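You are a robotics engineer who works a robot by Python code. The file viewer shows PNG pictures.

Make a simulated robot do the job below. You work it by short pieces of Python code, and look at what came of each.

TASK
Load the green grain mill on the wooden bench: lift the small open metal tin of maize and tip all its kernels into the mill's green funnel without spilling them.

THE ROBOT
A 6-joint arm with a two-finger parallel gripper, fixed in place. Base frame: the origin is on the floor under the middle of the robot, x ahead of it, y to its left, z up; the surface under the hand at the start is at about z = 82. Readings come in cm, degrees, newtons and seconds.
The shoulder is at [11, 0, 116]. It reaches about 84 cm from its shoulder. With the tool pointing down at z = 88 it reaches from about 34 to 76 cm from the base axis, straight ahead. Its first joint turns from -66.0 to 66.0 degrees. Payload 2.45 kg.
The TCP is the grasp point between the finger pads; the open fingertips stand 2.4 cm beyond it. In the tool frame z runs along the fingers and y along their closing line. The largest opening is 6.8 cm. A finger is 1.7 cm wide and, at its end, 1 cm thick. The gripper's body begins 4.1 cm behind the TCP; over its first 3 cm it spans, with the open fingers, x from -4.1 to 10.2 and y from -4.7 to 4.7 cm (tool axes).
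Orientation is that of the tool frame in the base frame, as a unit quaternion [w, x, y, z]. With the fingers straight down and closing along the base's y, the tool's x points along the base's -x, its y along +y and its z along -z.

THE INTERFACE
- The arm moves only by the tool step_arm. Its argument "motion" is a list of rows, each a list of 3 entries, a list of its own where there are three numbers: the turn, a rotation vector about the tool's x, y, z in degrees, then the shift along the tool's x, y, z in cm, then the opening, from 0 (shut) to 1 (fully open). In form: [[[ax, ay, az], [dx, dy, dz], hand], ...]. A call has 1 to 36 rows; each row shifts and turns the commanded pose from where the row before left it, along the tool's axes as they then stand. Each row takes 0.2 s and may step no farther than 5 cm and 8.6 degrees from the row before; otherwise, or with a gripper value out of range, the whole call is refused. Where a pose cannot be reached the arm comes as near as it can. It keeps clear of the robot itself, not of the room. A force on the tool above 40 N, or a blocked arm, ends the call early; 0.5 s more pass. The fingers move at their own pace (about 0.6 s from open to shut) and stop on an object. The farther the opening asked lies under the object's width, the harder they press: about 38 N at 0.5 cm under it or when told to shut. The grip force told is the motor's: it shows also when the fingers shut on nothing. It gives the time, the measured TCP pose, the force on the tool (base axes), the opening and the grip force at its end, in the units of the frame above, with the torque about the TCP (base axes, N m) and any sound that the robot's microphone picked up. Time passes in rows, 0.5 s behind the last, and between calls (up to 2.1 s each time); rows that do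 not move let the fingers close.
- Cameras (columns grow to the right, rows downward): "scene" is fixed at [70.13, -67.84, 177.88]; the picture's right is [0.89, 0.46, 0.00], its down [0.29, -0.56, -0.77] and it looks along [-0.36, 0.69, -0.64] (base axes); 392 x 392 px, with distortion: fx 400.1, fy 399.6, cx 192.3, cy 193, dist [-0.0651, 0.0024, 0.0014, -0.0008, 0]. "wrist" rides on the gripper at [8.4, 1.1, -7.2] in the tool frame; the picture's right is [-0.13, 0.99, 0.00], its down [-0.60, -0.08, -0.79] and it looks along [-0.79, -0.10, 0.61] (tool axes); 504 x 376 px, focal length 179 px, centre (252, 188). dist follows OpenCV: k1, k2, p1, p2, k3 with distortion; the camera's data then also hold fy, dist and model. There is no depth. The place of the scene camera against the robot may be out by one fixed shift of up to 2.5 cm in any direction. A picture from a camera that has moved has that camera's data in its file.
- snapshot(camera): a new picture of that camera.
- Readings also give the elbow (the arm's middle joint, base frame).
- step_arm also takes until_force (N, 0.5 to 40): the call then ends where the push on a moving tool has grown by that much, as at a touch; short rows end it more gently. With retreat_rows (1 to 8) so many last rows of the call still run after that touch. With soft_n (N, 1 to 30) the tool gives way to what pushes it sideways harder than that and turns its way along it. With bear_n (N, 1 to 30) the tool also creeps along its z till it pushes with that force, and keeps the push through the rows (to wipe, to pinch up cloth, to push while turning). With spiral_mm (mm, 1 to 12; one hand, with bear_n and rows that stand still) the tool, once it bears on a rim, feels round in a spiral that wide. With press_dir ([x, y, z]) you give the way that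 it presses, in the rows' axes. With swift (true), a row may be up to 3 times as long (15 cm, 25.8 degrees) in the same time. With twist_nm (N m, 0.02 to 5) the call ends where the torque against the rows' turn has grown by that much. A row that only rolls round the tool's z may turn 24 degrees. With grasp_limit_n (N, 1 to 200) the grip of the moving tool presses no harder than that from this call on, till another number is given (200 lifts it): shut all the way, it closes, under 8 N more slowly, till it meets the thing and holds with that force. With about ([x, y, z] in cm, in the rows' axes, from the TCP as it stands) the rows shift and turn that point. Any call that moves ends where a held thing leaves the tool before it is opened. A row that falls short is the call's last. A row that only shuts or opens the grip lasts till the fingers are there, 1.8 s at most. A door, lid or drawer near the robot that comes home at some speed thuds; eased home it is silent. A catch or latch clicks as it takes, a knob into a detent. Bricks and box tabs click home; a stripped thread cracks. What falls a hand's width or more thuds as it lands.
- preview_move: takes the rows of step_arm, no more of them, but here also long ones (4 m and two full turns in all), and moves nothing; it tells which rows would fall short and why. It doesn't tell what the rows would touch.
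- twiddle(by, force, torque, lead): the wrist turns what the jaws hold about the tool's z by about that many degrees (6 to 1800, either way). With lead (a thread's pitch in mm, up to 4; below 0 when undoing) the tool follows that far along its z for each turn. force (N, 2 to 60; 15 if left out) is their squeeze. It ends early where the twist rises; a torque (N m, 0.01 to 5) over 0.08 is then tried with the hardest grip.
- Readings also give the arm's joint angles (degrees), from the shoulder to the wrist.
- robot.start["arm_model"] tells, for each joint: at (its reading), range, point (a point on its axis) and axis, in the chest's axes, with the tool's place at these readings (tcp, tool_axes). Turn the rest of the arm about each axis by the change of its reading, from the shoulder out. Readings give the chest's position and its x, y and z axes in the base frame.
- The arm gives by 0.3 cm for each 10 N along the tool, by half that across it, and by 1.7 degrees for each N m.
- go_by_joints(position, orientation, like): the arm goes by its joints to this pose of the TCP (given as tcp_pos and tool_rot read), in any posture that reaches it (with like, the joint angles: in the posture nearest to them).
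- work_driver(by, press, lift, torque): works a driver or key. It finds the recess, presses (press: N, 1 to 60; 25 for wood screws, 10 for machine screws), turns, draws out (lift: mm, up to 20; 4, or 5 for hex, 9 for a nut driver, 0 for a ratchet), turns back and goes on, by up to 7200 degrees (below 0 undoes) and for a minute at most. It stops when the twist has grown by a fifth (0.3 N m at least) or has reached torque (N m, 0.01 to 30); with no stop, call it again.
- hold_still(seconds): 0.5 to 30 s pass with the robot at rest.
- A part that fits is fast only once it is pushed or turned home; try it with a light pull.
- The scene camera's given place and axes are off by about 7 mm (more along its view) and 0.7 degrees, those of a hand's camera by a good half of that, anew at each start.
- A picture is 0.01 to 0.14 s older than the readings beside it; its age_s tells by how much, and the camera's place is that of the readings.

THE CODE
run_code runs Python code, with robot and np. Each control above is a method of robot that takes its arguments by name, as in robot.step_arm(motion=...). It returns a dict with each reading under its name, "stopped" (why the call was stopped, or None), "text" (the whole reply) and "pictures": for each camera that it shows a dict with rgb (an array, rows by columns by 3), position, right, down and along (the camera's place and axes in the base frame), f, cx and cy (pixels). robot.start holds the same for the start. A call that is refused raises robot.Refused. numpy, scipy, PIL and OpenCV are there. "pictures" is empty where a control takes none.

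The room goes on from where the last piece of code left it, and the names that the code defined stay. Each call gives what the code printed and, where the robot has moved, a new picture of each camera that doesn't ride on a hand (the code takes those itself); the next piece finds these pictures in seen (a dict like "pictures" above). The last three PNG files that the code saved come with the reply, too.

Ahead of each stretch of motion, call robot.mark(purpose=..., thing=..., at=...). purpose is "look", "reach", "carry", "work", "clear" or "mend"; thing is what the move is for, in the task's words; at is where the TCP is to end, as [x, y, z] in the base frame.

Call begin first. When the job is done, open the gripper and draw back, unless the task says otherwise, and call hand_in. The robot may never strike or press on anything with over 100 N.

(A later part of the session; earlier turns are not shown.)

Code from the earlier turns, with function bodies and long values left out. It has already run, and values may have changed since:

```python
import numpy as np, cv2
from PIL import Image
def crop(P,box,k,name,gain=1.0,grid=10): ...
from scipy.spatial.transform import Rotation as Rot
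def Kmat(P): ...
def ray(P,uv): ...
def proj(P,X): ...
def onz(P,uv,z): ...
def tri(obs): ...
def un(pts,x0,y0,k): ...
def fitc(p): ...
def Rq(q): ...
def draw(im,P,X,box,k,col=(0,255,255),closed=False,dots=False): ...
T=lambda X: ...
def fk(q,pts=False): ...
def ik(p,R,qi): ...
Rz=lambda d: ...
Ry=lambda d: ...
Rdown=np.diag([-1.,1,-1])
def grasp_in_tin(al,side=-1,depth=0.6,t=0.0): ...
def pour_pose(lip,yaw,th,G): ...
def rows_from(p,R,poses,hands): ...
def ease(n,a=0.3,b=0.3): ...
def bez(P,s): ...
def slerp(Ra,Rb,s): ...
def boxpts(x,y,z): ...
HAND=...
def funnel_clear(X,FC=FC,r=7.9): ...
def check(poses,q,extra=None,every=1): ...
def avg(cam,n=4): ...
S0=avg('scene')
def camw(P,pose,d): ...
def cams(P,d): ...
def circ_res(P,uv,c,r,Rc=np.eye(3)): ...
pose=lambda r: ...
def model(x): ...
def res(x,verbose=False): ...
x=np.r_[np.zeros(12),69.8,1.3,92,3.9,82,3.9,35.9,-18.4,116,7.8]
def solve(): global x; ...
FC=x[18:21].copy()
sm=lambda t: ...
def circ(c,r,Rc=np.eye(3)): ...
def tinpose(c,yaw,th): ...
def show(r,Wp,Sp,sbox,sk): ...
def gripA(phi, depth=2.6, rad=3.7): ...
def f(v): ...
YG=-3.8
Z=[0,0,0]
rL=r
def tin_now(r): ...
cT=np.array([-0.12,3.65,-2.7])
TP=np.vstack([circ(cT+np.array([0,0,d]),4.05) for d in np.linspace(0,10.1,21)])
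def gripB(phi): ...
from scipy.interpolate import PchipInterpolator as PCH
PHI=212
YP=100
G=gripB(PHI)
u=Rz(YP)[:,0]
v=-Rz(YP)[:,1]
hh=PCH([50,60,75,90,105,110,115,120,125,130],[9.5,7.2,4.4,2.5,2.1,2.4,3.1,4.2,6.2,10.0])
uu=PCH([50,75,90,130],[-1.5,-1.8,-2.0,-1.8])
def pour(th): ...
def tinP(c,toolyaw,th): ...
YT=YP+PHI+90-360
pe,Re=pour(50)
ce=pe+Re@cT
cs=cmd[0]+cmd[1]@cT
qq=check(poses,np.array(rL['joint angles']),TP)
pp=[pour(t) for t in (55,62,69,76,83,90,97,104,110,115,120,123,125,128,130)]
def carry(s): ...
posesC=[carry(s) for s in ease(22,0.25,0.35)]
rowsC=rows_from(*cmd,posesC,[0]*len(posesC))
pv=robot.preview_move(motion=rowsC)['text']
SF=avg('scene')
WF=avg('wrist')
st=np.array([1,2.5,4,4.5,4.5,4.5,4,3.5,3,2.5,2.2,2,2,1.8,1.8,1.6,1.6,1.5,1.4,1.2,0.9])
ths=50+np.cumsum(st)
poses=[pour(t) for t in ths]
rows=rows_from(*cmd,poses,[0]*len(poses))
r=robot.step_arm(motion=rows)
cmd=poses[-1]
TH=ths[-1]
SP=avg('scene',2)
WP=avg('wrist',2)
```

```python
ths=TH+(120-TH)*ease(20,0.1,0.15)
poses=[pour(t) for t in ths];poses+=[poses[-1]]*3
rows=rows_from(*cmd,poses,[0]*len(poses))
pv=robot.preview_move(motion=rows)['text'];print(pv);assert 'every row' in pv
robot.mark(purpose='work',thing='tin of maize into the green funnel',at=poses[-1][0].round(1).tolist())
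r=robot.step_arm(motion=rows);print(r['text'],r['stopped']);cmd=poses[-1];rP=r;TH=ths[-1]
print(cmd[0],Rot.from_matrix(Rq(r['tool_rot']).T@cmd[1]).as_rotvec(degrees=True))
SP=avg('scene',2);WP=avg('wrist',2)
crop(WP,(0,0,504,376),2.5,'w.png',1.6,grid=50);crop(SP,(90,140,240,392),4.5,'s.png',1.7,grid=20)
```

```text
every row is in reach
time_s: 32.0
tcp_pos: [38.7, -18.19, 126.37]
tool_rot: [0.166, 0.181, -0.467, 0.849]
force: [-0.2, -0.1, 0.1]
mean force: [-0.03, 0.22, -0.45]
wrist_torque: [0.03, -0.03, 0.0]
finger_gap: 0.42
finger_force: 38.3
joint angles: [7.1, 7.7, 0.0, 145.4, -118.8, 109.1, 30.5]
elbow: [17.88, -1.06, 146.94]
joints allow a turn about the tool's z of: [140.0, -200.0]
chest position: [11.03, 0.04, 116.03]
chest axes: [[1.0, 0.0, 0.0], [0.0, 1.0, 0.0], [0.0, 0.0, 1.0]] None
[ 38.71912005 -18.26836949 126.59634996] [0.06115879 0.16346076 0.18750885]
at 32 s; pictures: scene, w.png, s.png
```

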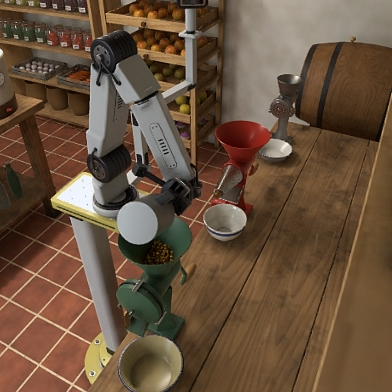

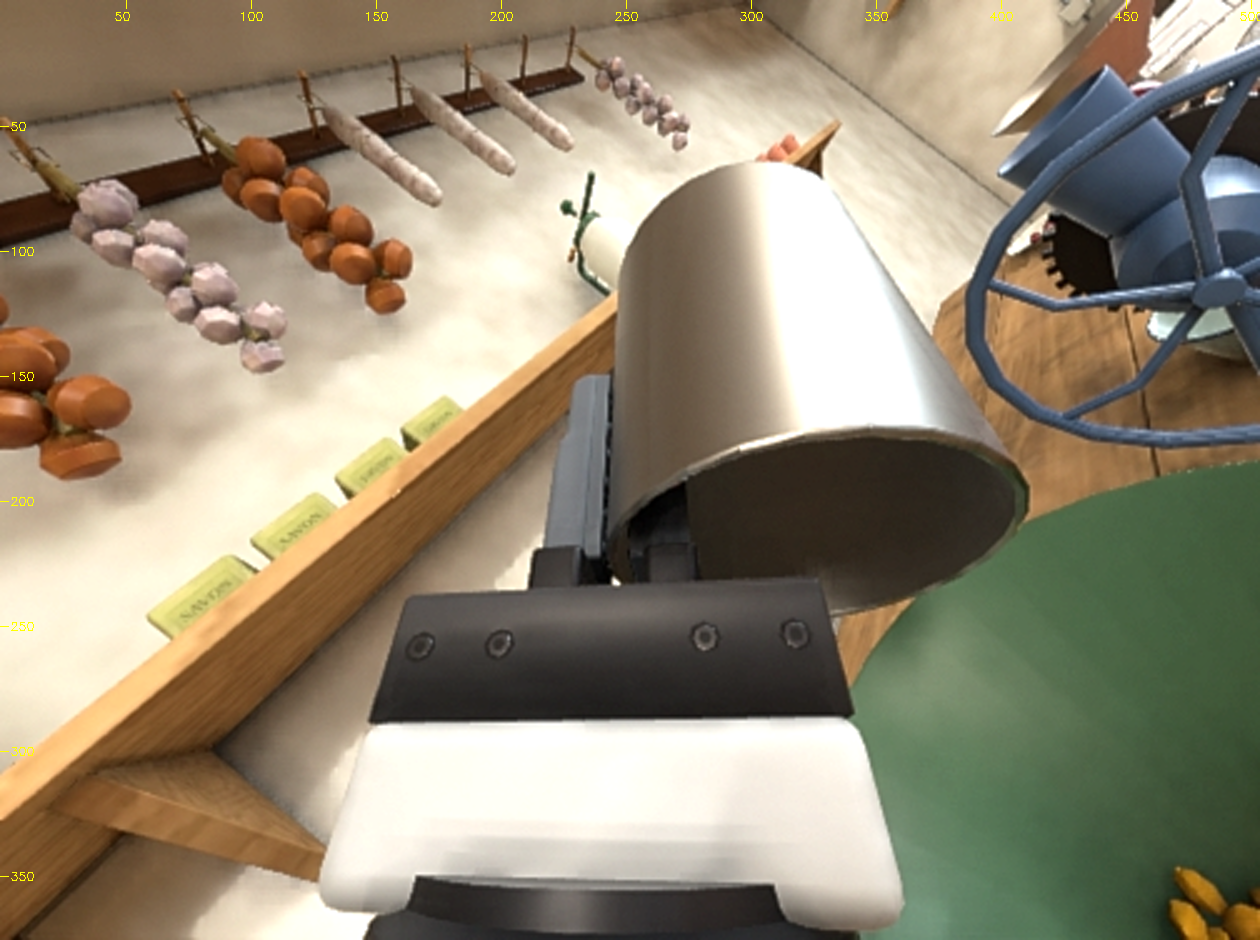

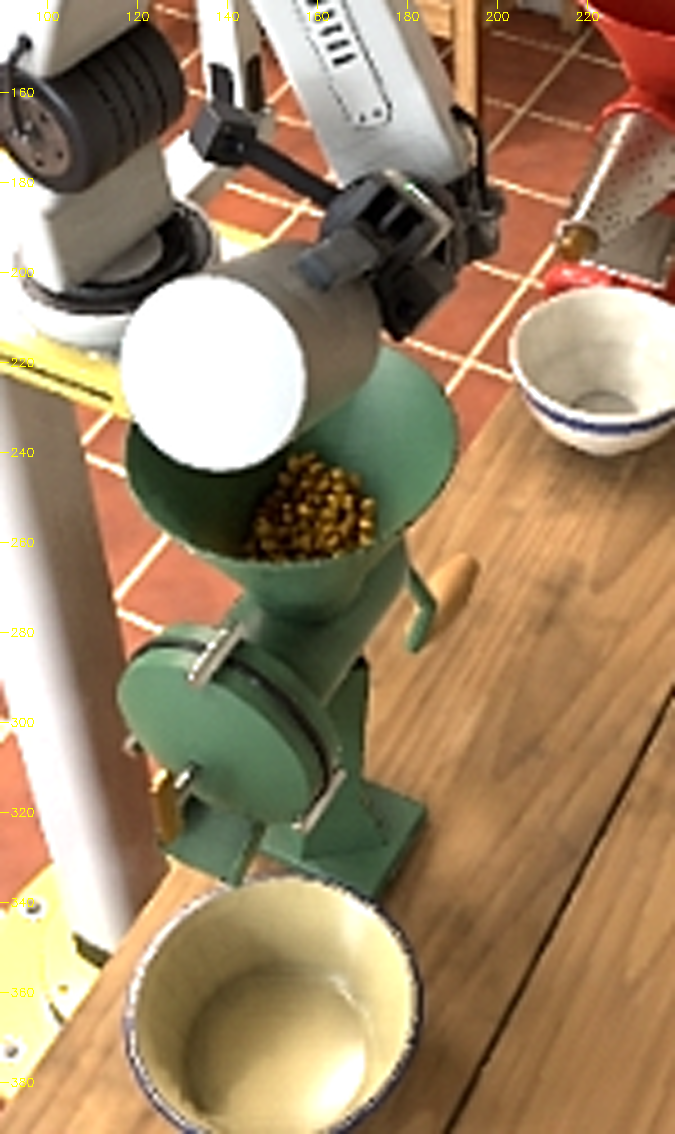

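```python
WP0=avg('wrist',6);SP0=avg('scene',6)
ths=TH+(128-TH)*ease(6,0.3,0.3)
poses=[pour(t) for t in ths];poses+=[poses[-1]]*4
rows=rows_from(*cmd,poses,[0]*len(poses))
pv=robot.preview_move(motion=rows)['text'];print(pv);assert 'every row' in pv
robot.mark(purpose='work',thing='tin of maize into the green funnel',at=poses[-1][0].round(1).tolist())
r=robot.step_arm(motion=rows);print(r['text'],r['stopped']);cmd=poses[-1];rP=r;TH=ths[-1]
print(cmd[0],Rot.from_matrix(Rq(r['tool_rot']).T@cmd[1]).as_rotvec(degrees=True))
SP=avg('scene',6);WP=avg('wrist',6)
Image.fromarray(np.vstack([crop(WP0,(235,160,425,255),6,None,4),crop(WP,(235,160,425,255),6,None,4)])).save('w.png')
Image.fromarray(np.hstack([crop(SP0,(130,225,185,280),11,None,2.2),crop(SP,(130,225,185,280),11,None,2.2)])).save('s.png')
```

```text
every row is in reach
time_s: 34.1
tcp_pos: [38.51, -17.1, 130.4]
tool_rot: [0.173, 0.156, -0.41, 0.882]
force: [-0.3, -0.3, -1.0]
mean force: [0.11, 0.22, -0.55]
wrist_torque: [0.03, -0.03, 0.01]
finger_gap: 0.42
finger_force: 37.4
joint angles: [7.8, 4.2, 0.0, 144.8, -124.9, 113.8, 25.5]
elbow: [16.22, -0.92, 147.55]
joints allow a turn about the tool's z of: [140.0, -190.0]
chest position: [11.03, 0.04, 116.03]
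chest axes: [[1.0, 0.0, 0.0], [0.0, 1.0, 0.0], [0.0, 0.0, 1.0]] None
[ 38.52524131 -17.1688285  130.39355911] [ 0.13711268 -0.16174476  0.09244108]
at 34 s; pictures: scene, w.png, s.png
```

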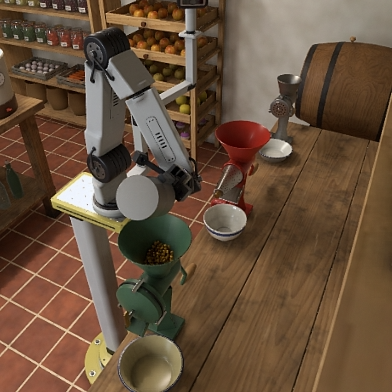

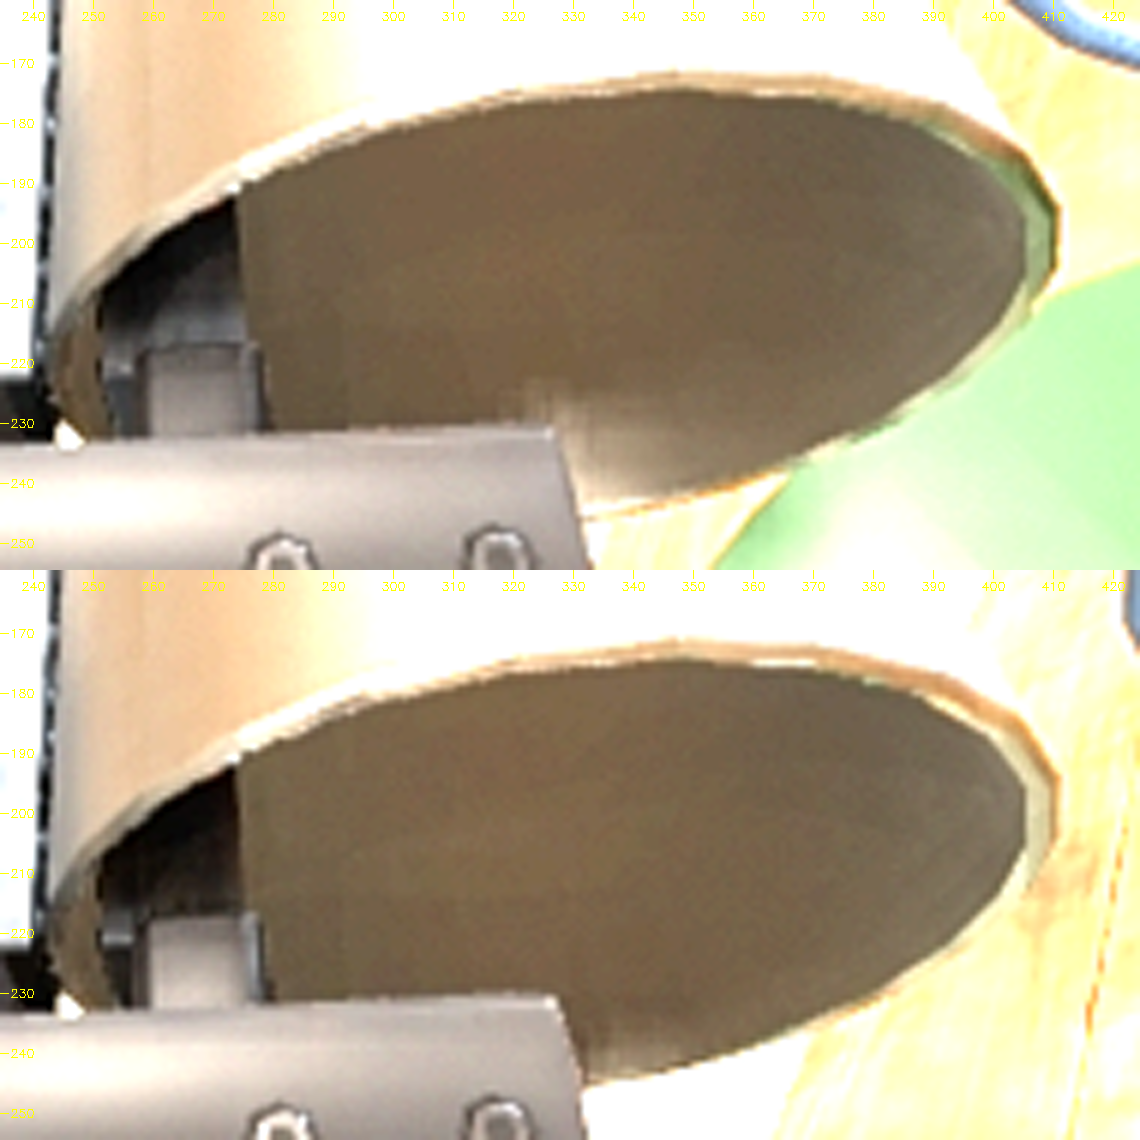

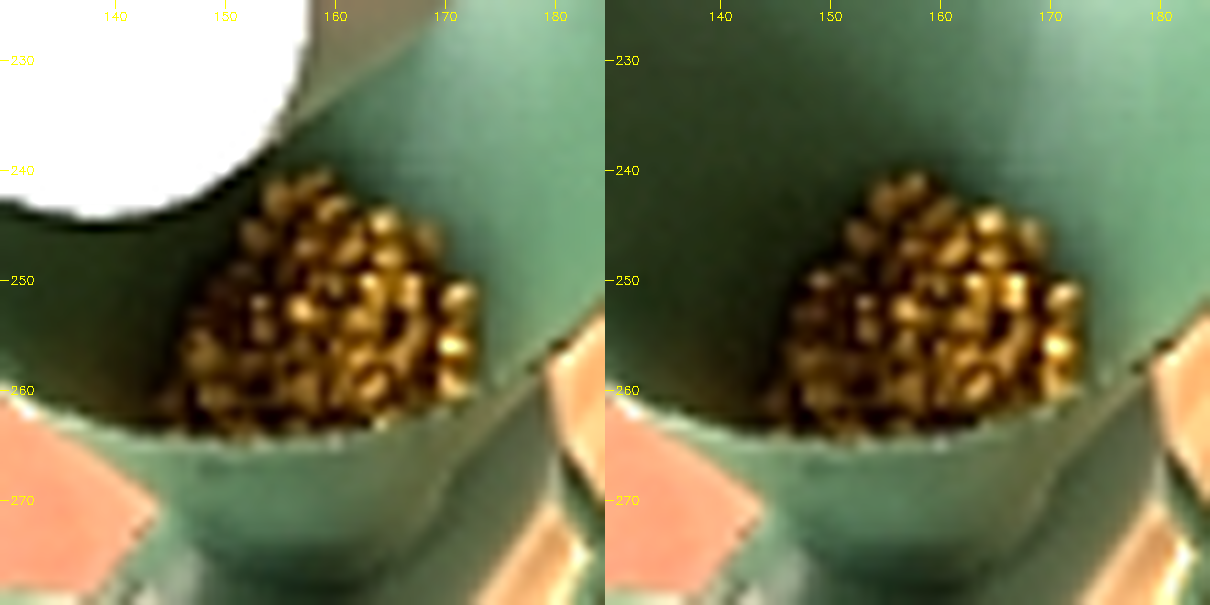

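```python
cs2=cmd[0]+cmd[1]@cT;YB=-2.3
cb=np.array([70.0,1.4,92.0+0.8])
def back(s):
    return tinP(bez([cs2,cs2+[10,0,3],cb+[-8,-4,33],cb+[0,0,14],cb],s),YT+(YB-YT)*sm(s/0.9),128*(1-np.sin(min(s/0.8,1)*np.pi/2)))
print(np.abs(back(0)[1]-cmd[1]).max())
posesB=[back(s) for s in ease(32,0.3,0.3)]
qq=check(posesB,np.array(rP['joint angles']),TP,every=2)
rowsB=rows_from(*cmd,posesB,[0]*len(posesB))
print(max(np.linalg.norm(r_[0]) for r_ in rowsB),max(np.linalg.norm(r_[1]) for r_ in rowsB))
pv=robot.preview_move(motion=rowsB)['text'];print(pv)
mc=min(min(funnel_clear(p+TP@R.T,FC),funnel_clear(p+HAND@R.T,FC)) for p,R in posesB);print('min clearance',mc)
```

```text
2.7755575615628914e-16
0 [ 38.7 -17.2 130.4] [8, 4, 145, -125, 113, 25]  hand 4.1 ('tin', np.float64(9.7))
2 [ 39.8 -17.6 130.7] [6, 1, 142, -121, 106, 22]  hand 5.8 ('tin', np.float64(9.4))
4 [ 42.  -18.  130.8] [3, -1, 137, -112, 95, 16]  hand 8.7 ('tin', np.float64(8.7))
6 [ 45.  -18.  130.4] [1, -2, 129, -99, 83, 8]  hand 11.0 ('tin', np.float64(8.1))
8 [ 48.6 -17.2 129.2] [1, 0, 118, -81, 73, 0]  hand 11.4 ('tin', np.float64(6.5))
10 [ 52.2 -15.7 127. ] [2, 5, 107, -62, 68, -7]  hand 10.8 ('tin', np.float64(5.5))
12 [ 55.6 -13.7 124.1] [3, 12, 98, -44, 67, -11]  hand 11.9 ('tin', np.float64(7.4))
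14 [ 58.7 -11.4 120.6] [4, 19, 90, -29, 66, -12]  hand 11.4 ('tin', np.float64(11.3))
16 [ 61.5  -9.  116.7] [5, 26, 84, -17, 66, -11]  hand 11.4 ('tin', np.float64(15.6))
18 [ 63.9  -6.8 112.4] [5, 34, 80, -8, 65, -9]  hand 11.8 ('tin', np.float64(19.4))
20 [ 66.   -5.  107.8] [4, 41, 75, -3, 63, -7]  hand 14.1 ('tin', np.float64(22.8))
22 [ 67.6  -3.6 103.1] [4, 48, 72, 0, 60, -3]  hand 16.4 ('tin', np.float64(26.2))
24 [68.8 -2.8 98.5] [3, 54, 68, 0, 57, -1]  hand 18.8 ('tin', np.float64(29.5))
26 [69.4 -2.4 94.6] [2, 59, 66, 0, 55, 0]  hand 21.1 ('tin', np.float64(32.1))
28 [69.7 -2.3 91.7] [2, 63, 64, 0, 53, 0]  hand 22.8 ('tin', np.float64(33.8))
30 [69.7 -2.2 90.3] [2, 65, 63, 0, 52, 0]  hand 23.6 ('tin', np.float64(34.6))
31 [69.7 -2.2 90.1] [2, 65, 63, 0, 52, 0]  hand 23.7 ('tin', np.float64(34.7))
9.330164811513246 2.717196345500266
every row is in reach
min clearance 4.062285107526353
at 34 s; pictures: scene
```

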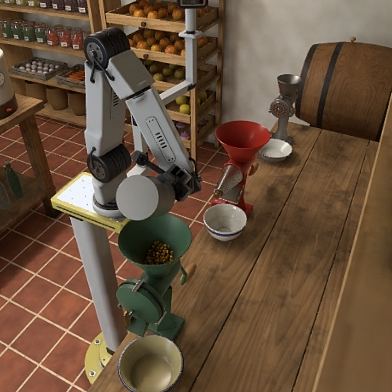

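```python
def back(s):
    return tinP(bez([cs2,cs2+[10,0,3],cb+[-8,-4,33],cb+[0,0,14],cb],s),YT+(YB-YT)*sm(s/0.9),128*(1-np.sin(min(s/0.9,1)*np.pi/2)))
posesB=[back(s) for s in ease(31,0.27,0.25)]
rowsB=rows_from(*cmd,posesB,[0]*len(posesB))
mr=max(np.linalg.norm(r_[0]) for r_ in rowsB);print(mr);assert mr<8.6
mc=min(min(funnel_clear(p+TP@R.T,FC),funnel_clear(p+HAND@R.T,FC)) for p,R in posesB);print('min clearance',mc);assert mc>3
pv=robot.preview_move(motion=rowsB)['text'];assert 'every row' in pv
robot.mark(purpose='carry',thing='empty metal tin',at=(posesB[-1][0]-[0,0,1.0]).round(1).tolist())
r=robot.step_arm(motion=rowsB);print(r['text'],r['stopped']);cmd=posesB[-1]
assert r['stopped'] is None and r['finger_gap']>0.3
r=robot.step_arm(motion=[[Z,[0,0,0.25],0]]*5,until_force=2.5);print(r['text'],r['stopped']);rD=r
SD=avg('scene');WD=avg('wrist')
show(r,WD,SD,(240,200,360,345),7)
```

```text
8.533984048496926
min clearance 4.069579144019484
time_s: 40.6
tcp_pos: [69.6, -2.21, 89.96]
tool_rot: [-0.001, 0.02, 1.0, 0.0]
force: [-0.7, 0.0, 0.8]
wrist_torque: [0.0, 0.0, -0.02]
finger_gap: 0.42
finger_force: 37.7
joint angles: [2.1, 65.3, 0.0, 63.0, -0.1, 51.9, 0.1]
elbow: [41.12, -1.34, 126.7]
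joints allow a turn about the tool's z of: [170.0, -170.0]
chest position: [11.03, 0.04, 116.03]
chest axes: [[1.0, 0.0, 0.0], [0.0, 1.0, 0.0], [0.0, 0.0, 1.0]] None
time_s: 42.2
tcp_pos: [69.63, -2.18, 89.22]
tool_rot: [-0.002, 0.019, 1.0, 0.001]
force: [-1.3, 0.5, 0.3]
wrist_torque: [-0.02, -0.01, -0.01]
finger_gap: 0.42
finger_force: 38.3
joint angles: [2.1, 66.2, 0.0, 62.6, 0.0, 51.4, 0.1]
elbow: [40.91, -0.97, 126.18]
joints allow a turn about the tool's z of: [170.0, -170.0]
chest position: [11.03, 0.04, 116.03]
chest axes: [[1.0, 0.0, 0.0], [0.0, 1.0, 0.0], [0.0, 0.0, 1.0]]
stopped in row 5: the force on the tool changed by as much as was asked; the commanded pose now lies on the row's line, as far along as the tool got stopped in row 5: the force on the tool changed by as much as was asked; the commanded pose now lies on the row's line, as far along as the tool got
at 42 s; pictures: scene, w.png, s.png
```

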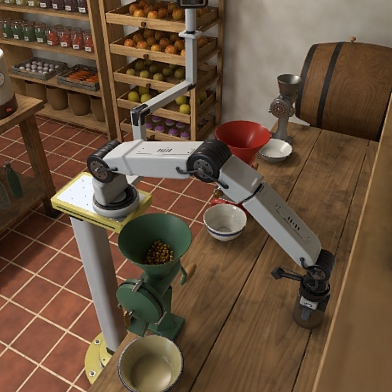

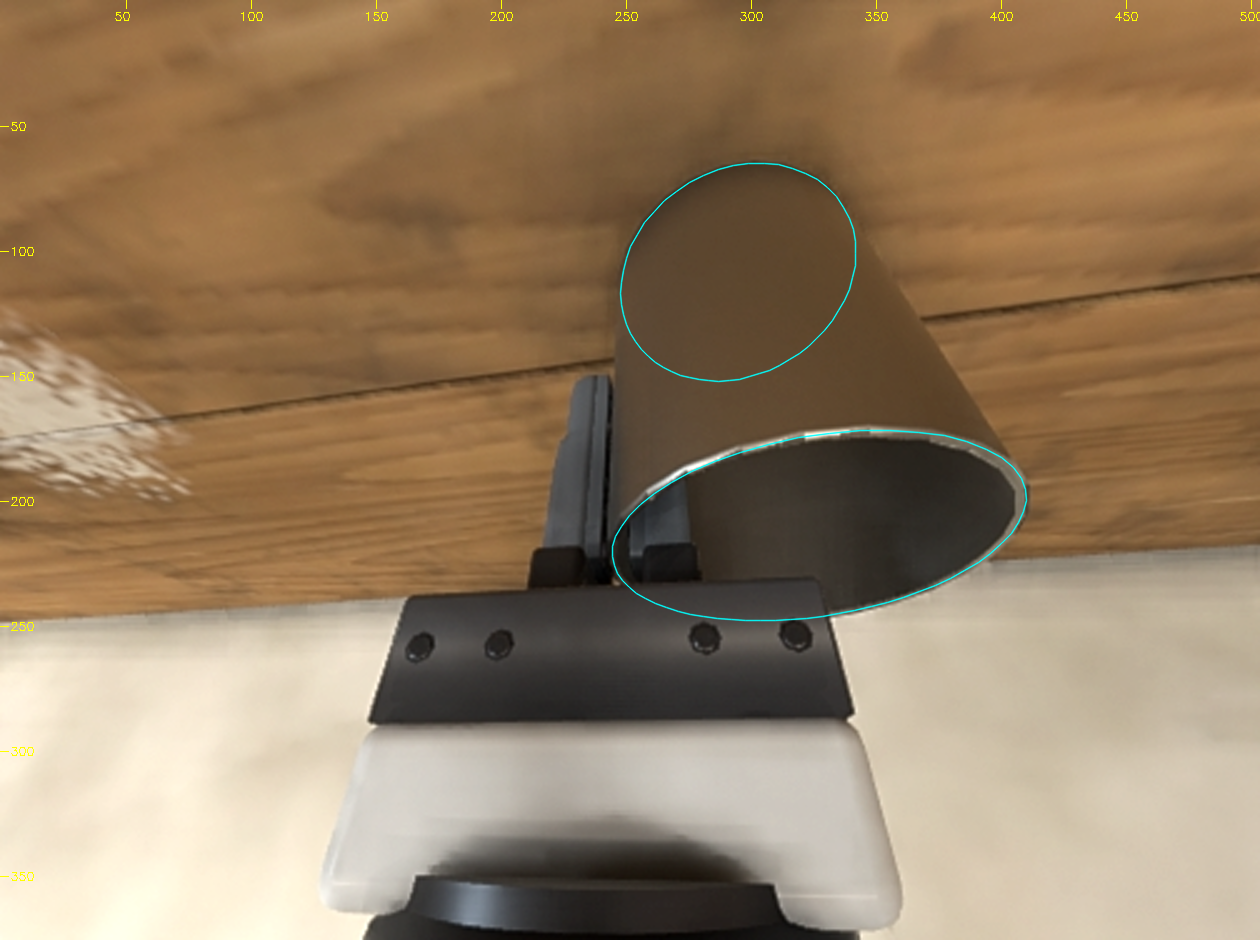

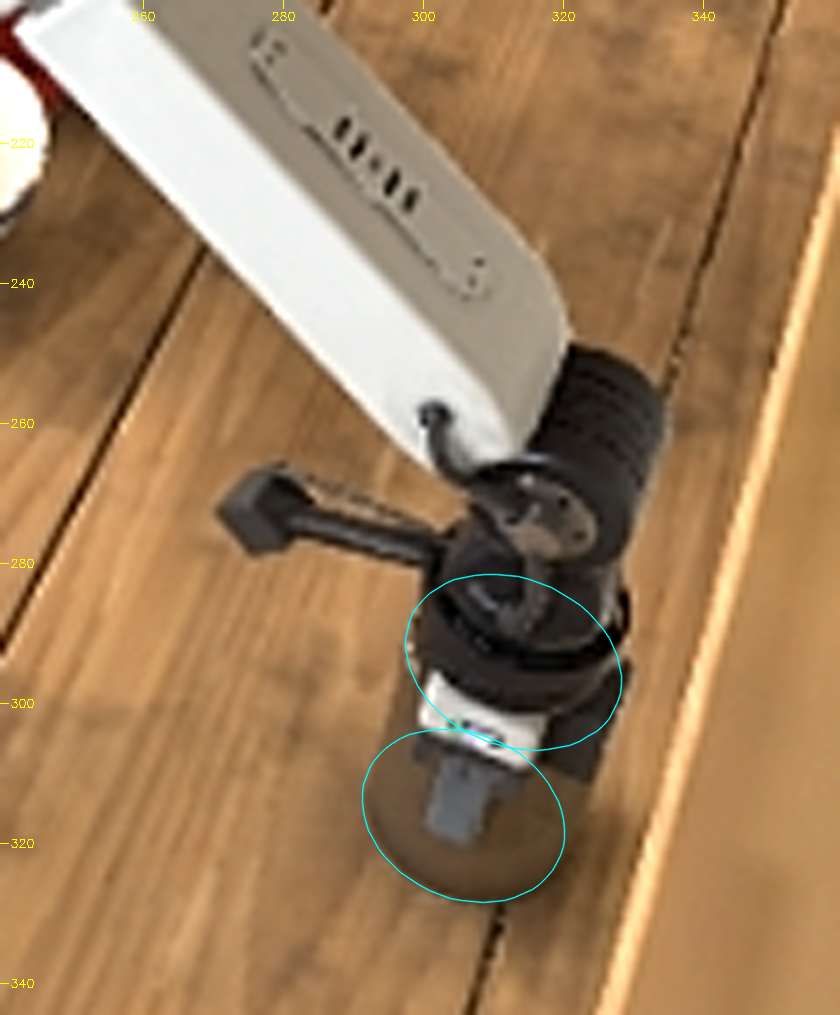

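```python
ss=ease(11,0.4,0.35);dz=np.diff(np.r_[0,ss])*19.5
rows=[[Z,Z,0.2],[Z,Z,0.4],[Z,Z,0.45]]+[[Z,[0,0,-float(d)],float(0.45+0.55*np.clip((s*19.5-7.5)/8,0,1))] for d,s in zip(dz,ss)]
robot.mark(purpose='clear',thing='empty metal tin',at=[69.6,-2.2,108.7])
r=robot.step_arm(motion=rows);print(r['text'],r['stopped']);rE=r
SE=avg('scene',8);WE=avg('wrist',8)
c=proj(camw(WE,pose(r),x[:6]),[70,1.4,90])[0];print(c)
x0,y0=int(c[0]-50),max(0,int(c[1]-50))
crop(WE,(x0,y0,x0+100,y0+100),9,'w.png',2.6)
Image.fromarray(SE['rgb']).resize((1176,1176),Image.LANCZOS).save('s.png')
d=np.abs(SE['rgb'].astype(int)-S0['rgb'].astype(int)).max(2)
Image.fromarray(np.clip(d*5,0,255).astype(np.uint8)).resize((980,980),Image.NEAREST).save('d.png')
```

```text
time_s: 45.8
tcp_pos: [69.54, -2.13, 108.73]
tool_rot: [-0.001, 0.019, 1.0, 0.0]
force: [0.0, 0.0, -0.6]
wrist_torque: [0.02, -0.01, -0.05]
finger_gap: 6.77
finger_force: 0.1
joint angles: [2.1, 47.6, 0.0, 62.1, 0.0, 70.3, 0.0]
elbow: [36.46, -1.14, 135.43]
joints allow a turn about the tool's z of: [170.0, -170.0]
chest position: [11.03, 0.04, 116.03]
chest axes: [[1.0, 0.0, 0.0], [0.0, 1.0, 0.0], [0.0, 0.0, 1.0]] None
[279.65077472  67.25393895]
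at 46 s; pictures: scene, w.png, s.png, d.png
```

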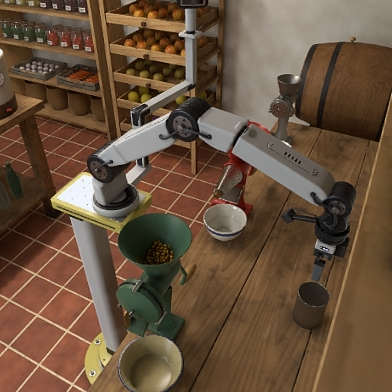

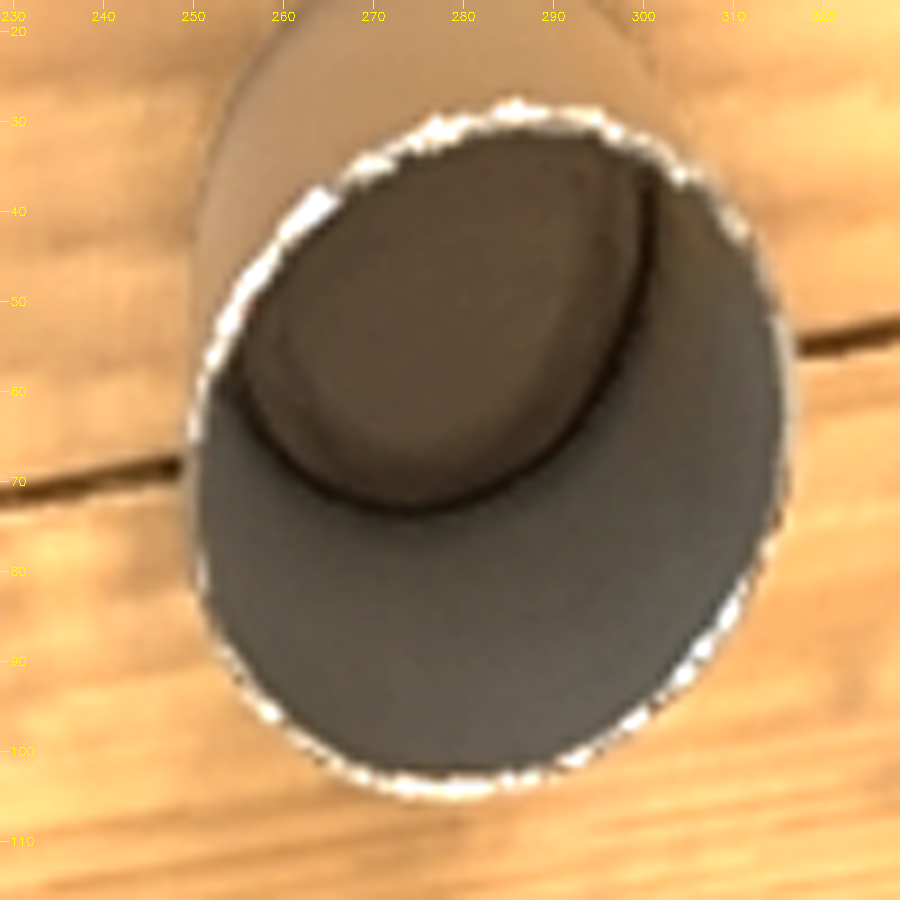

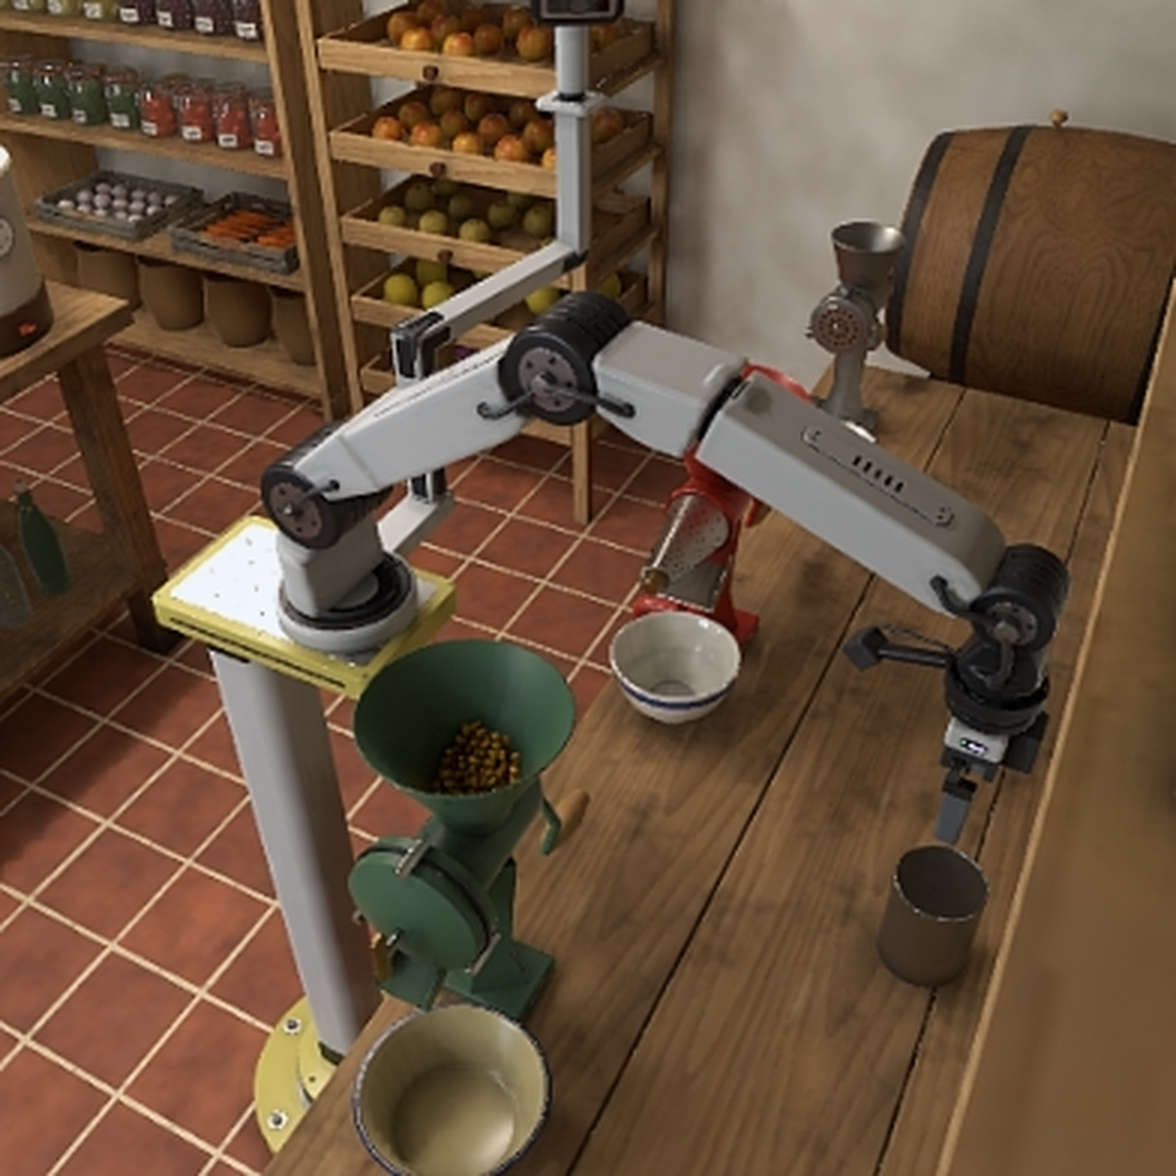

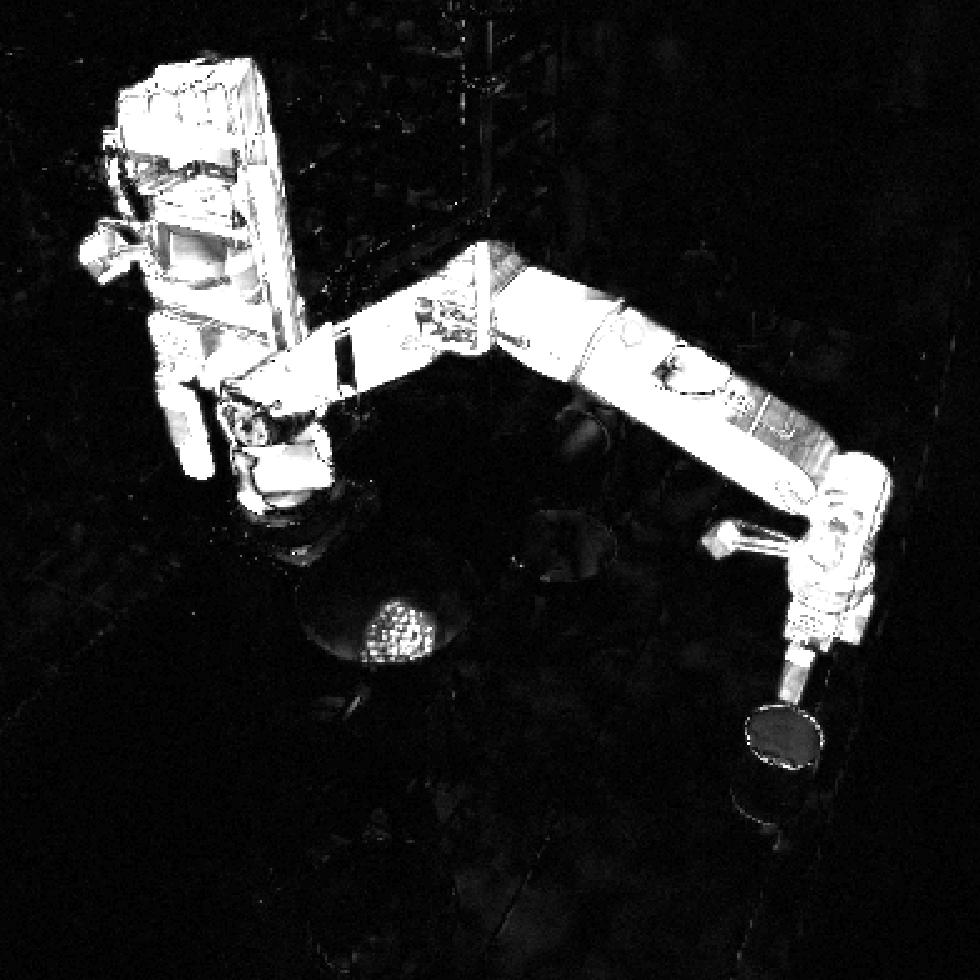

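Request:
hand_in()

```text
Handed in.
```

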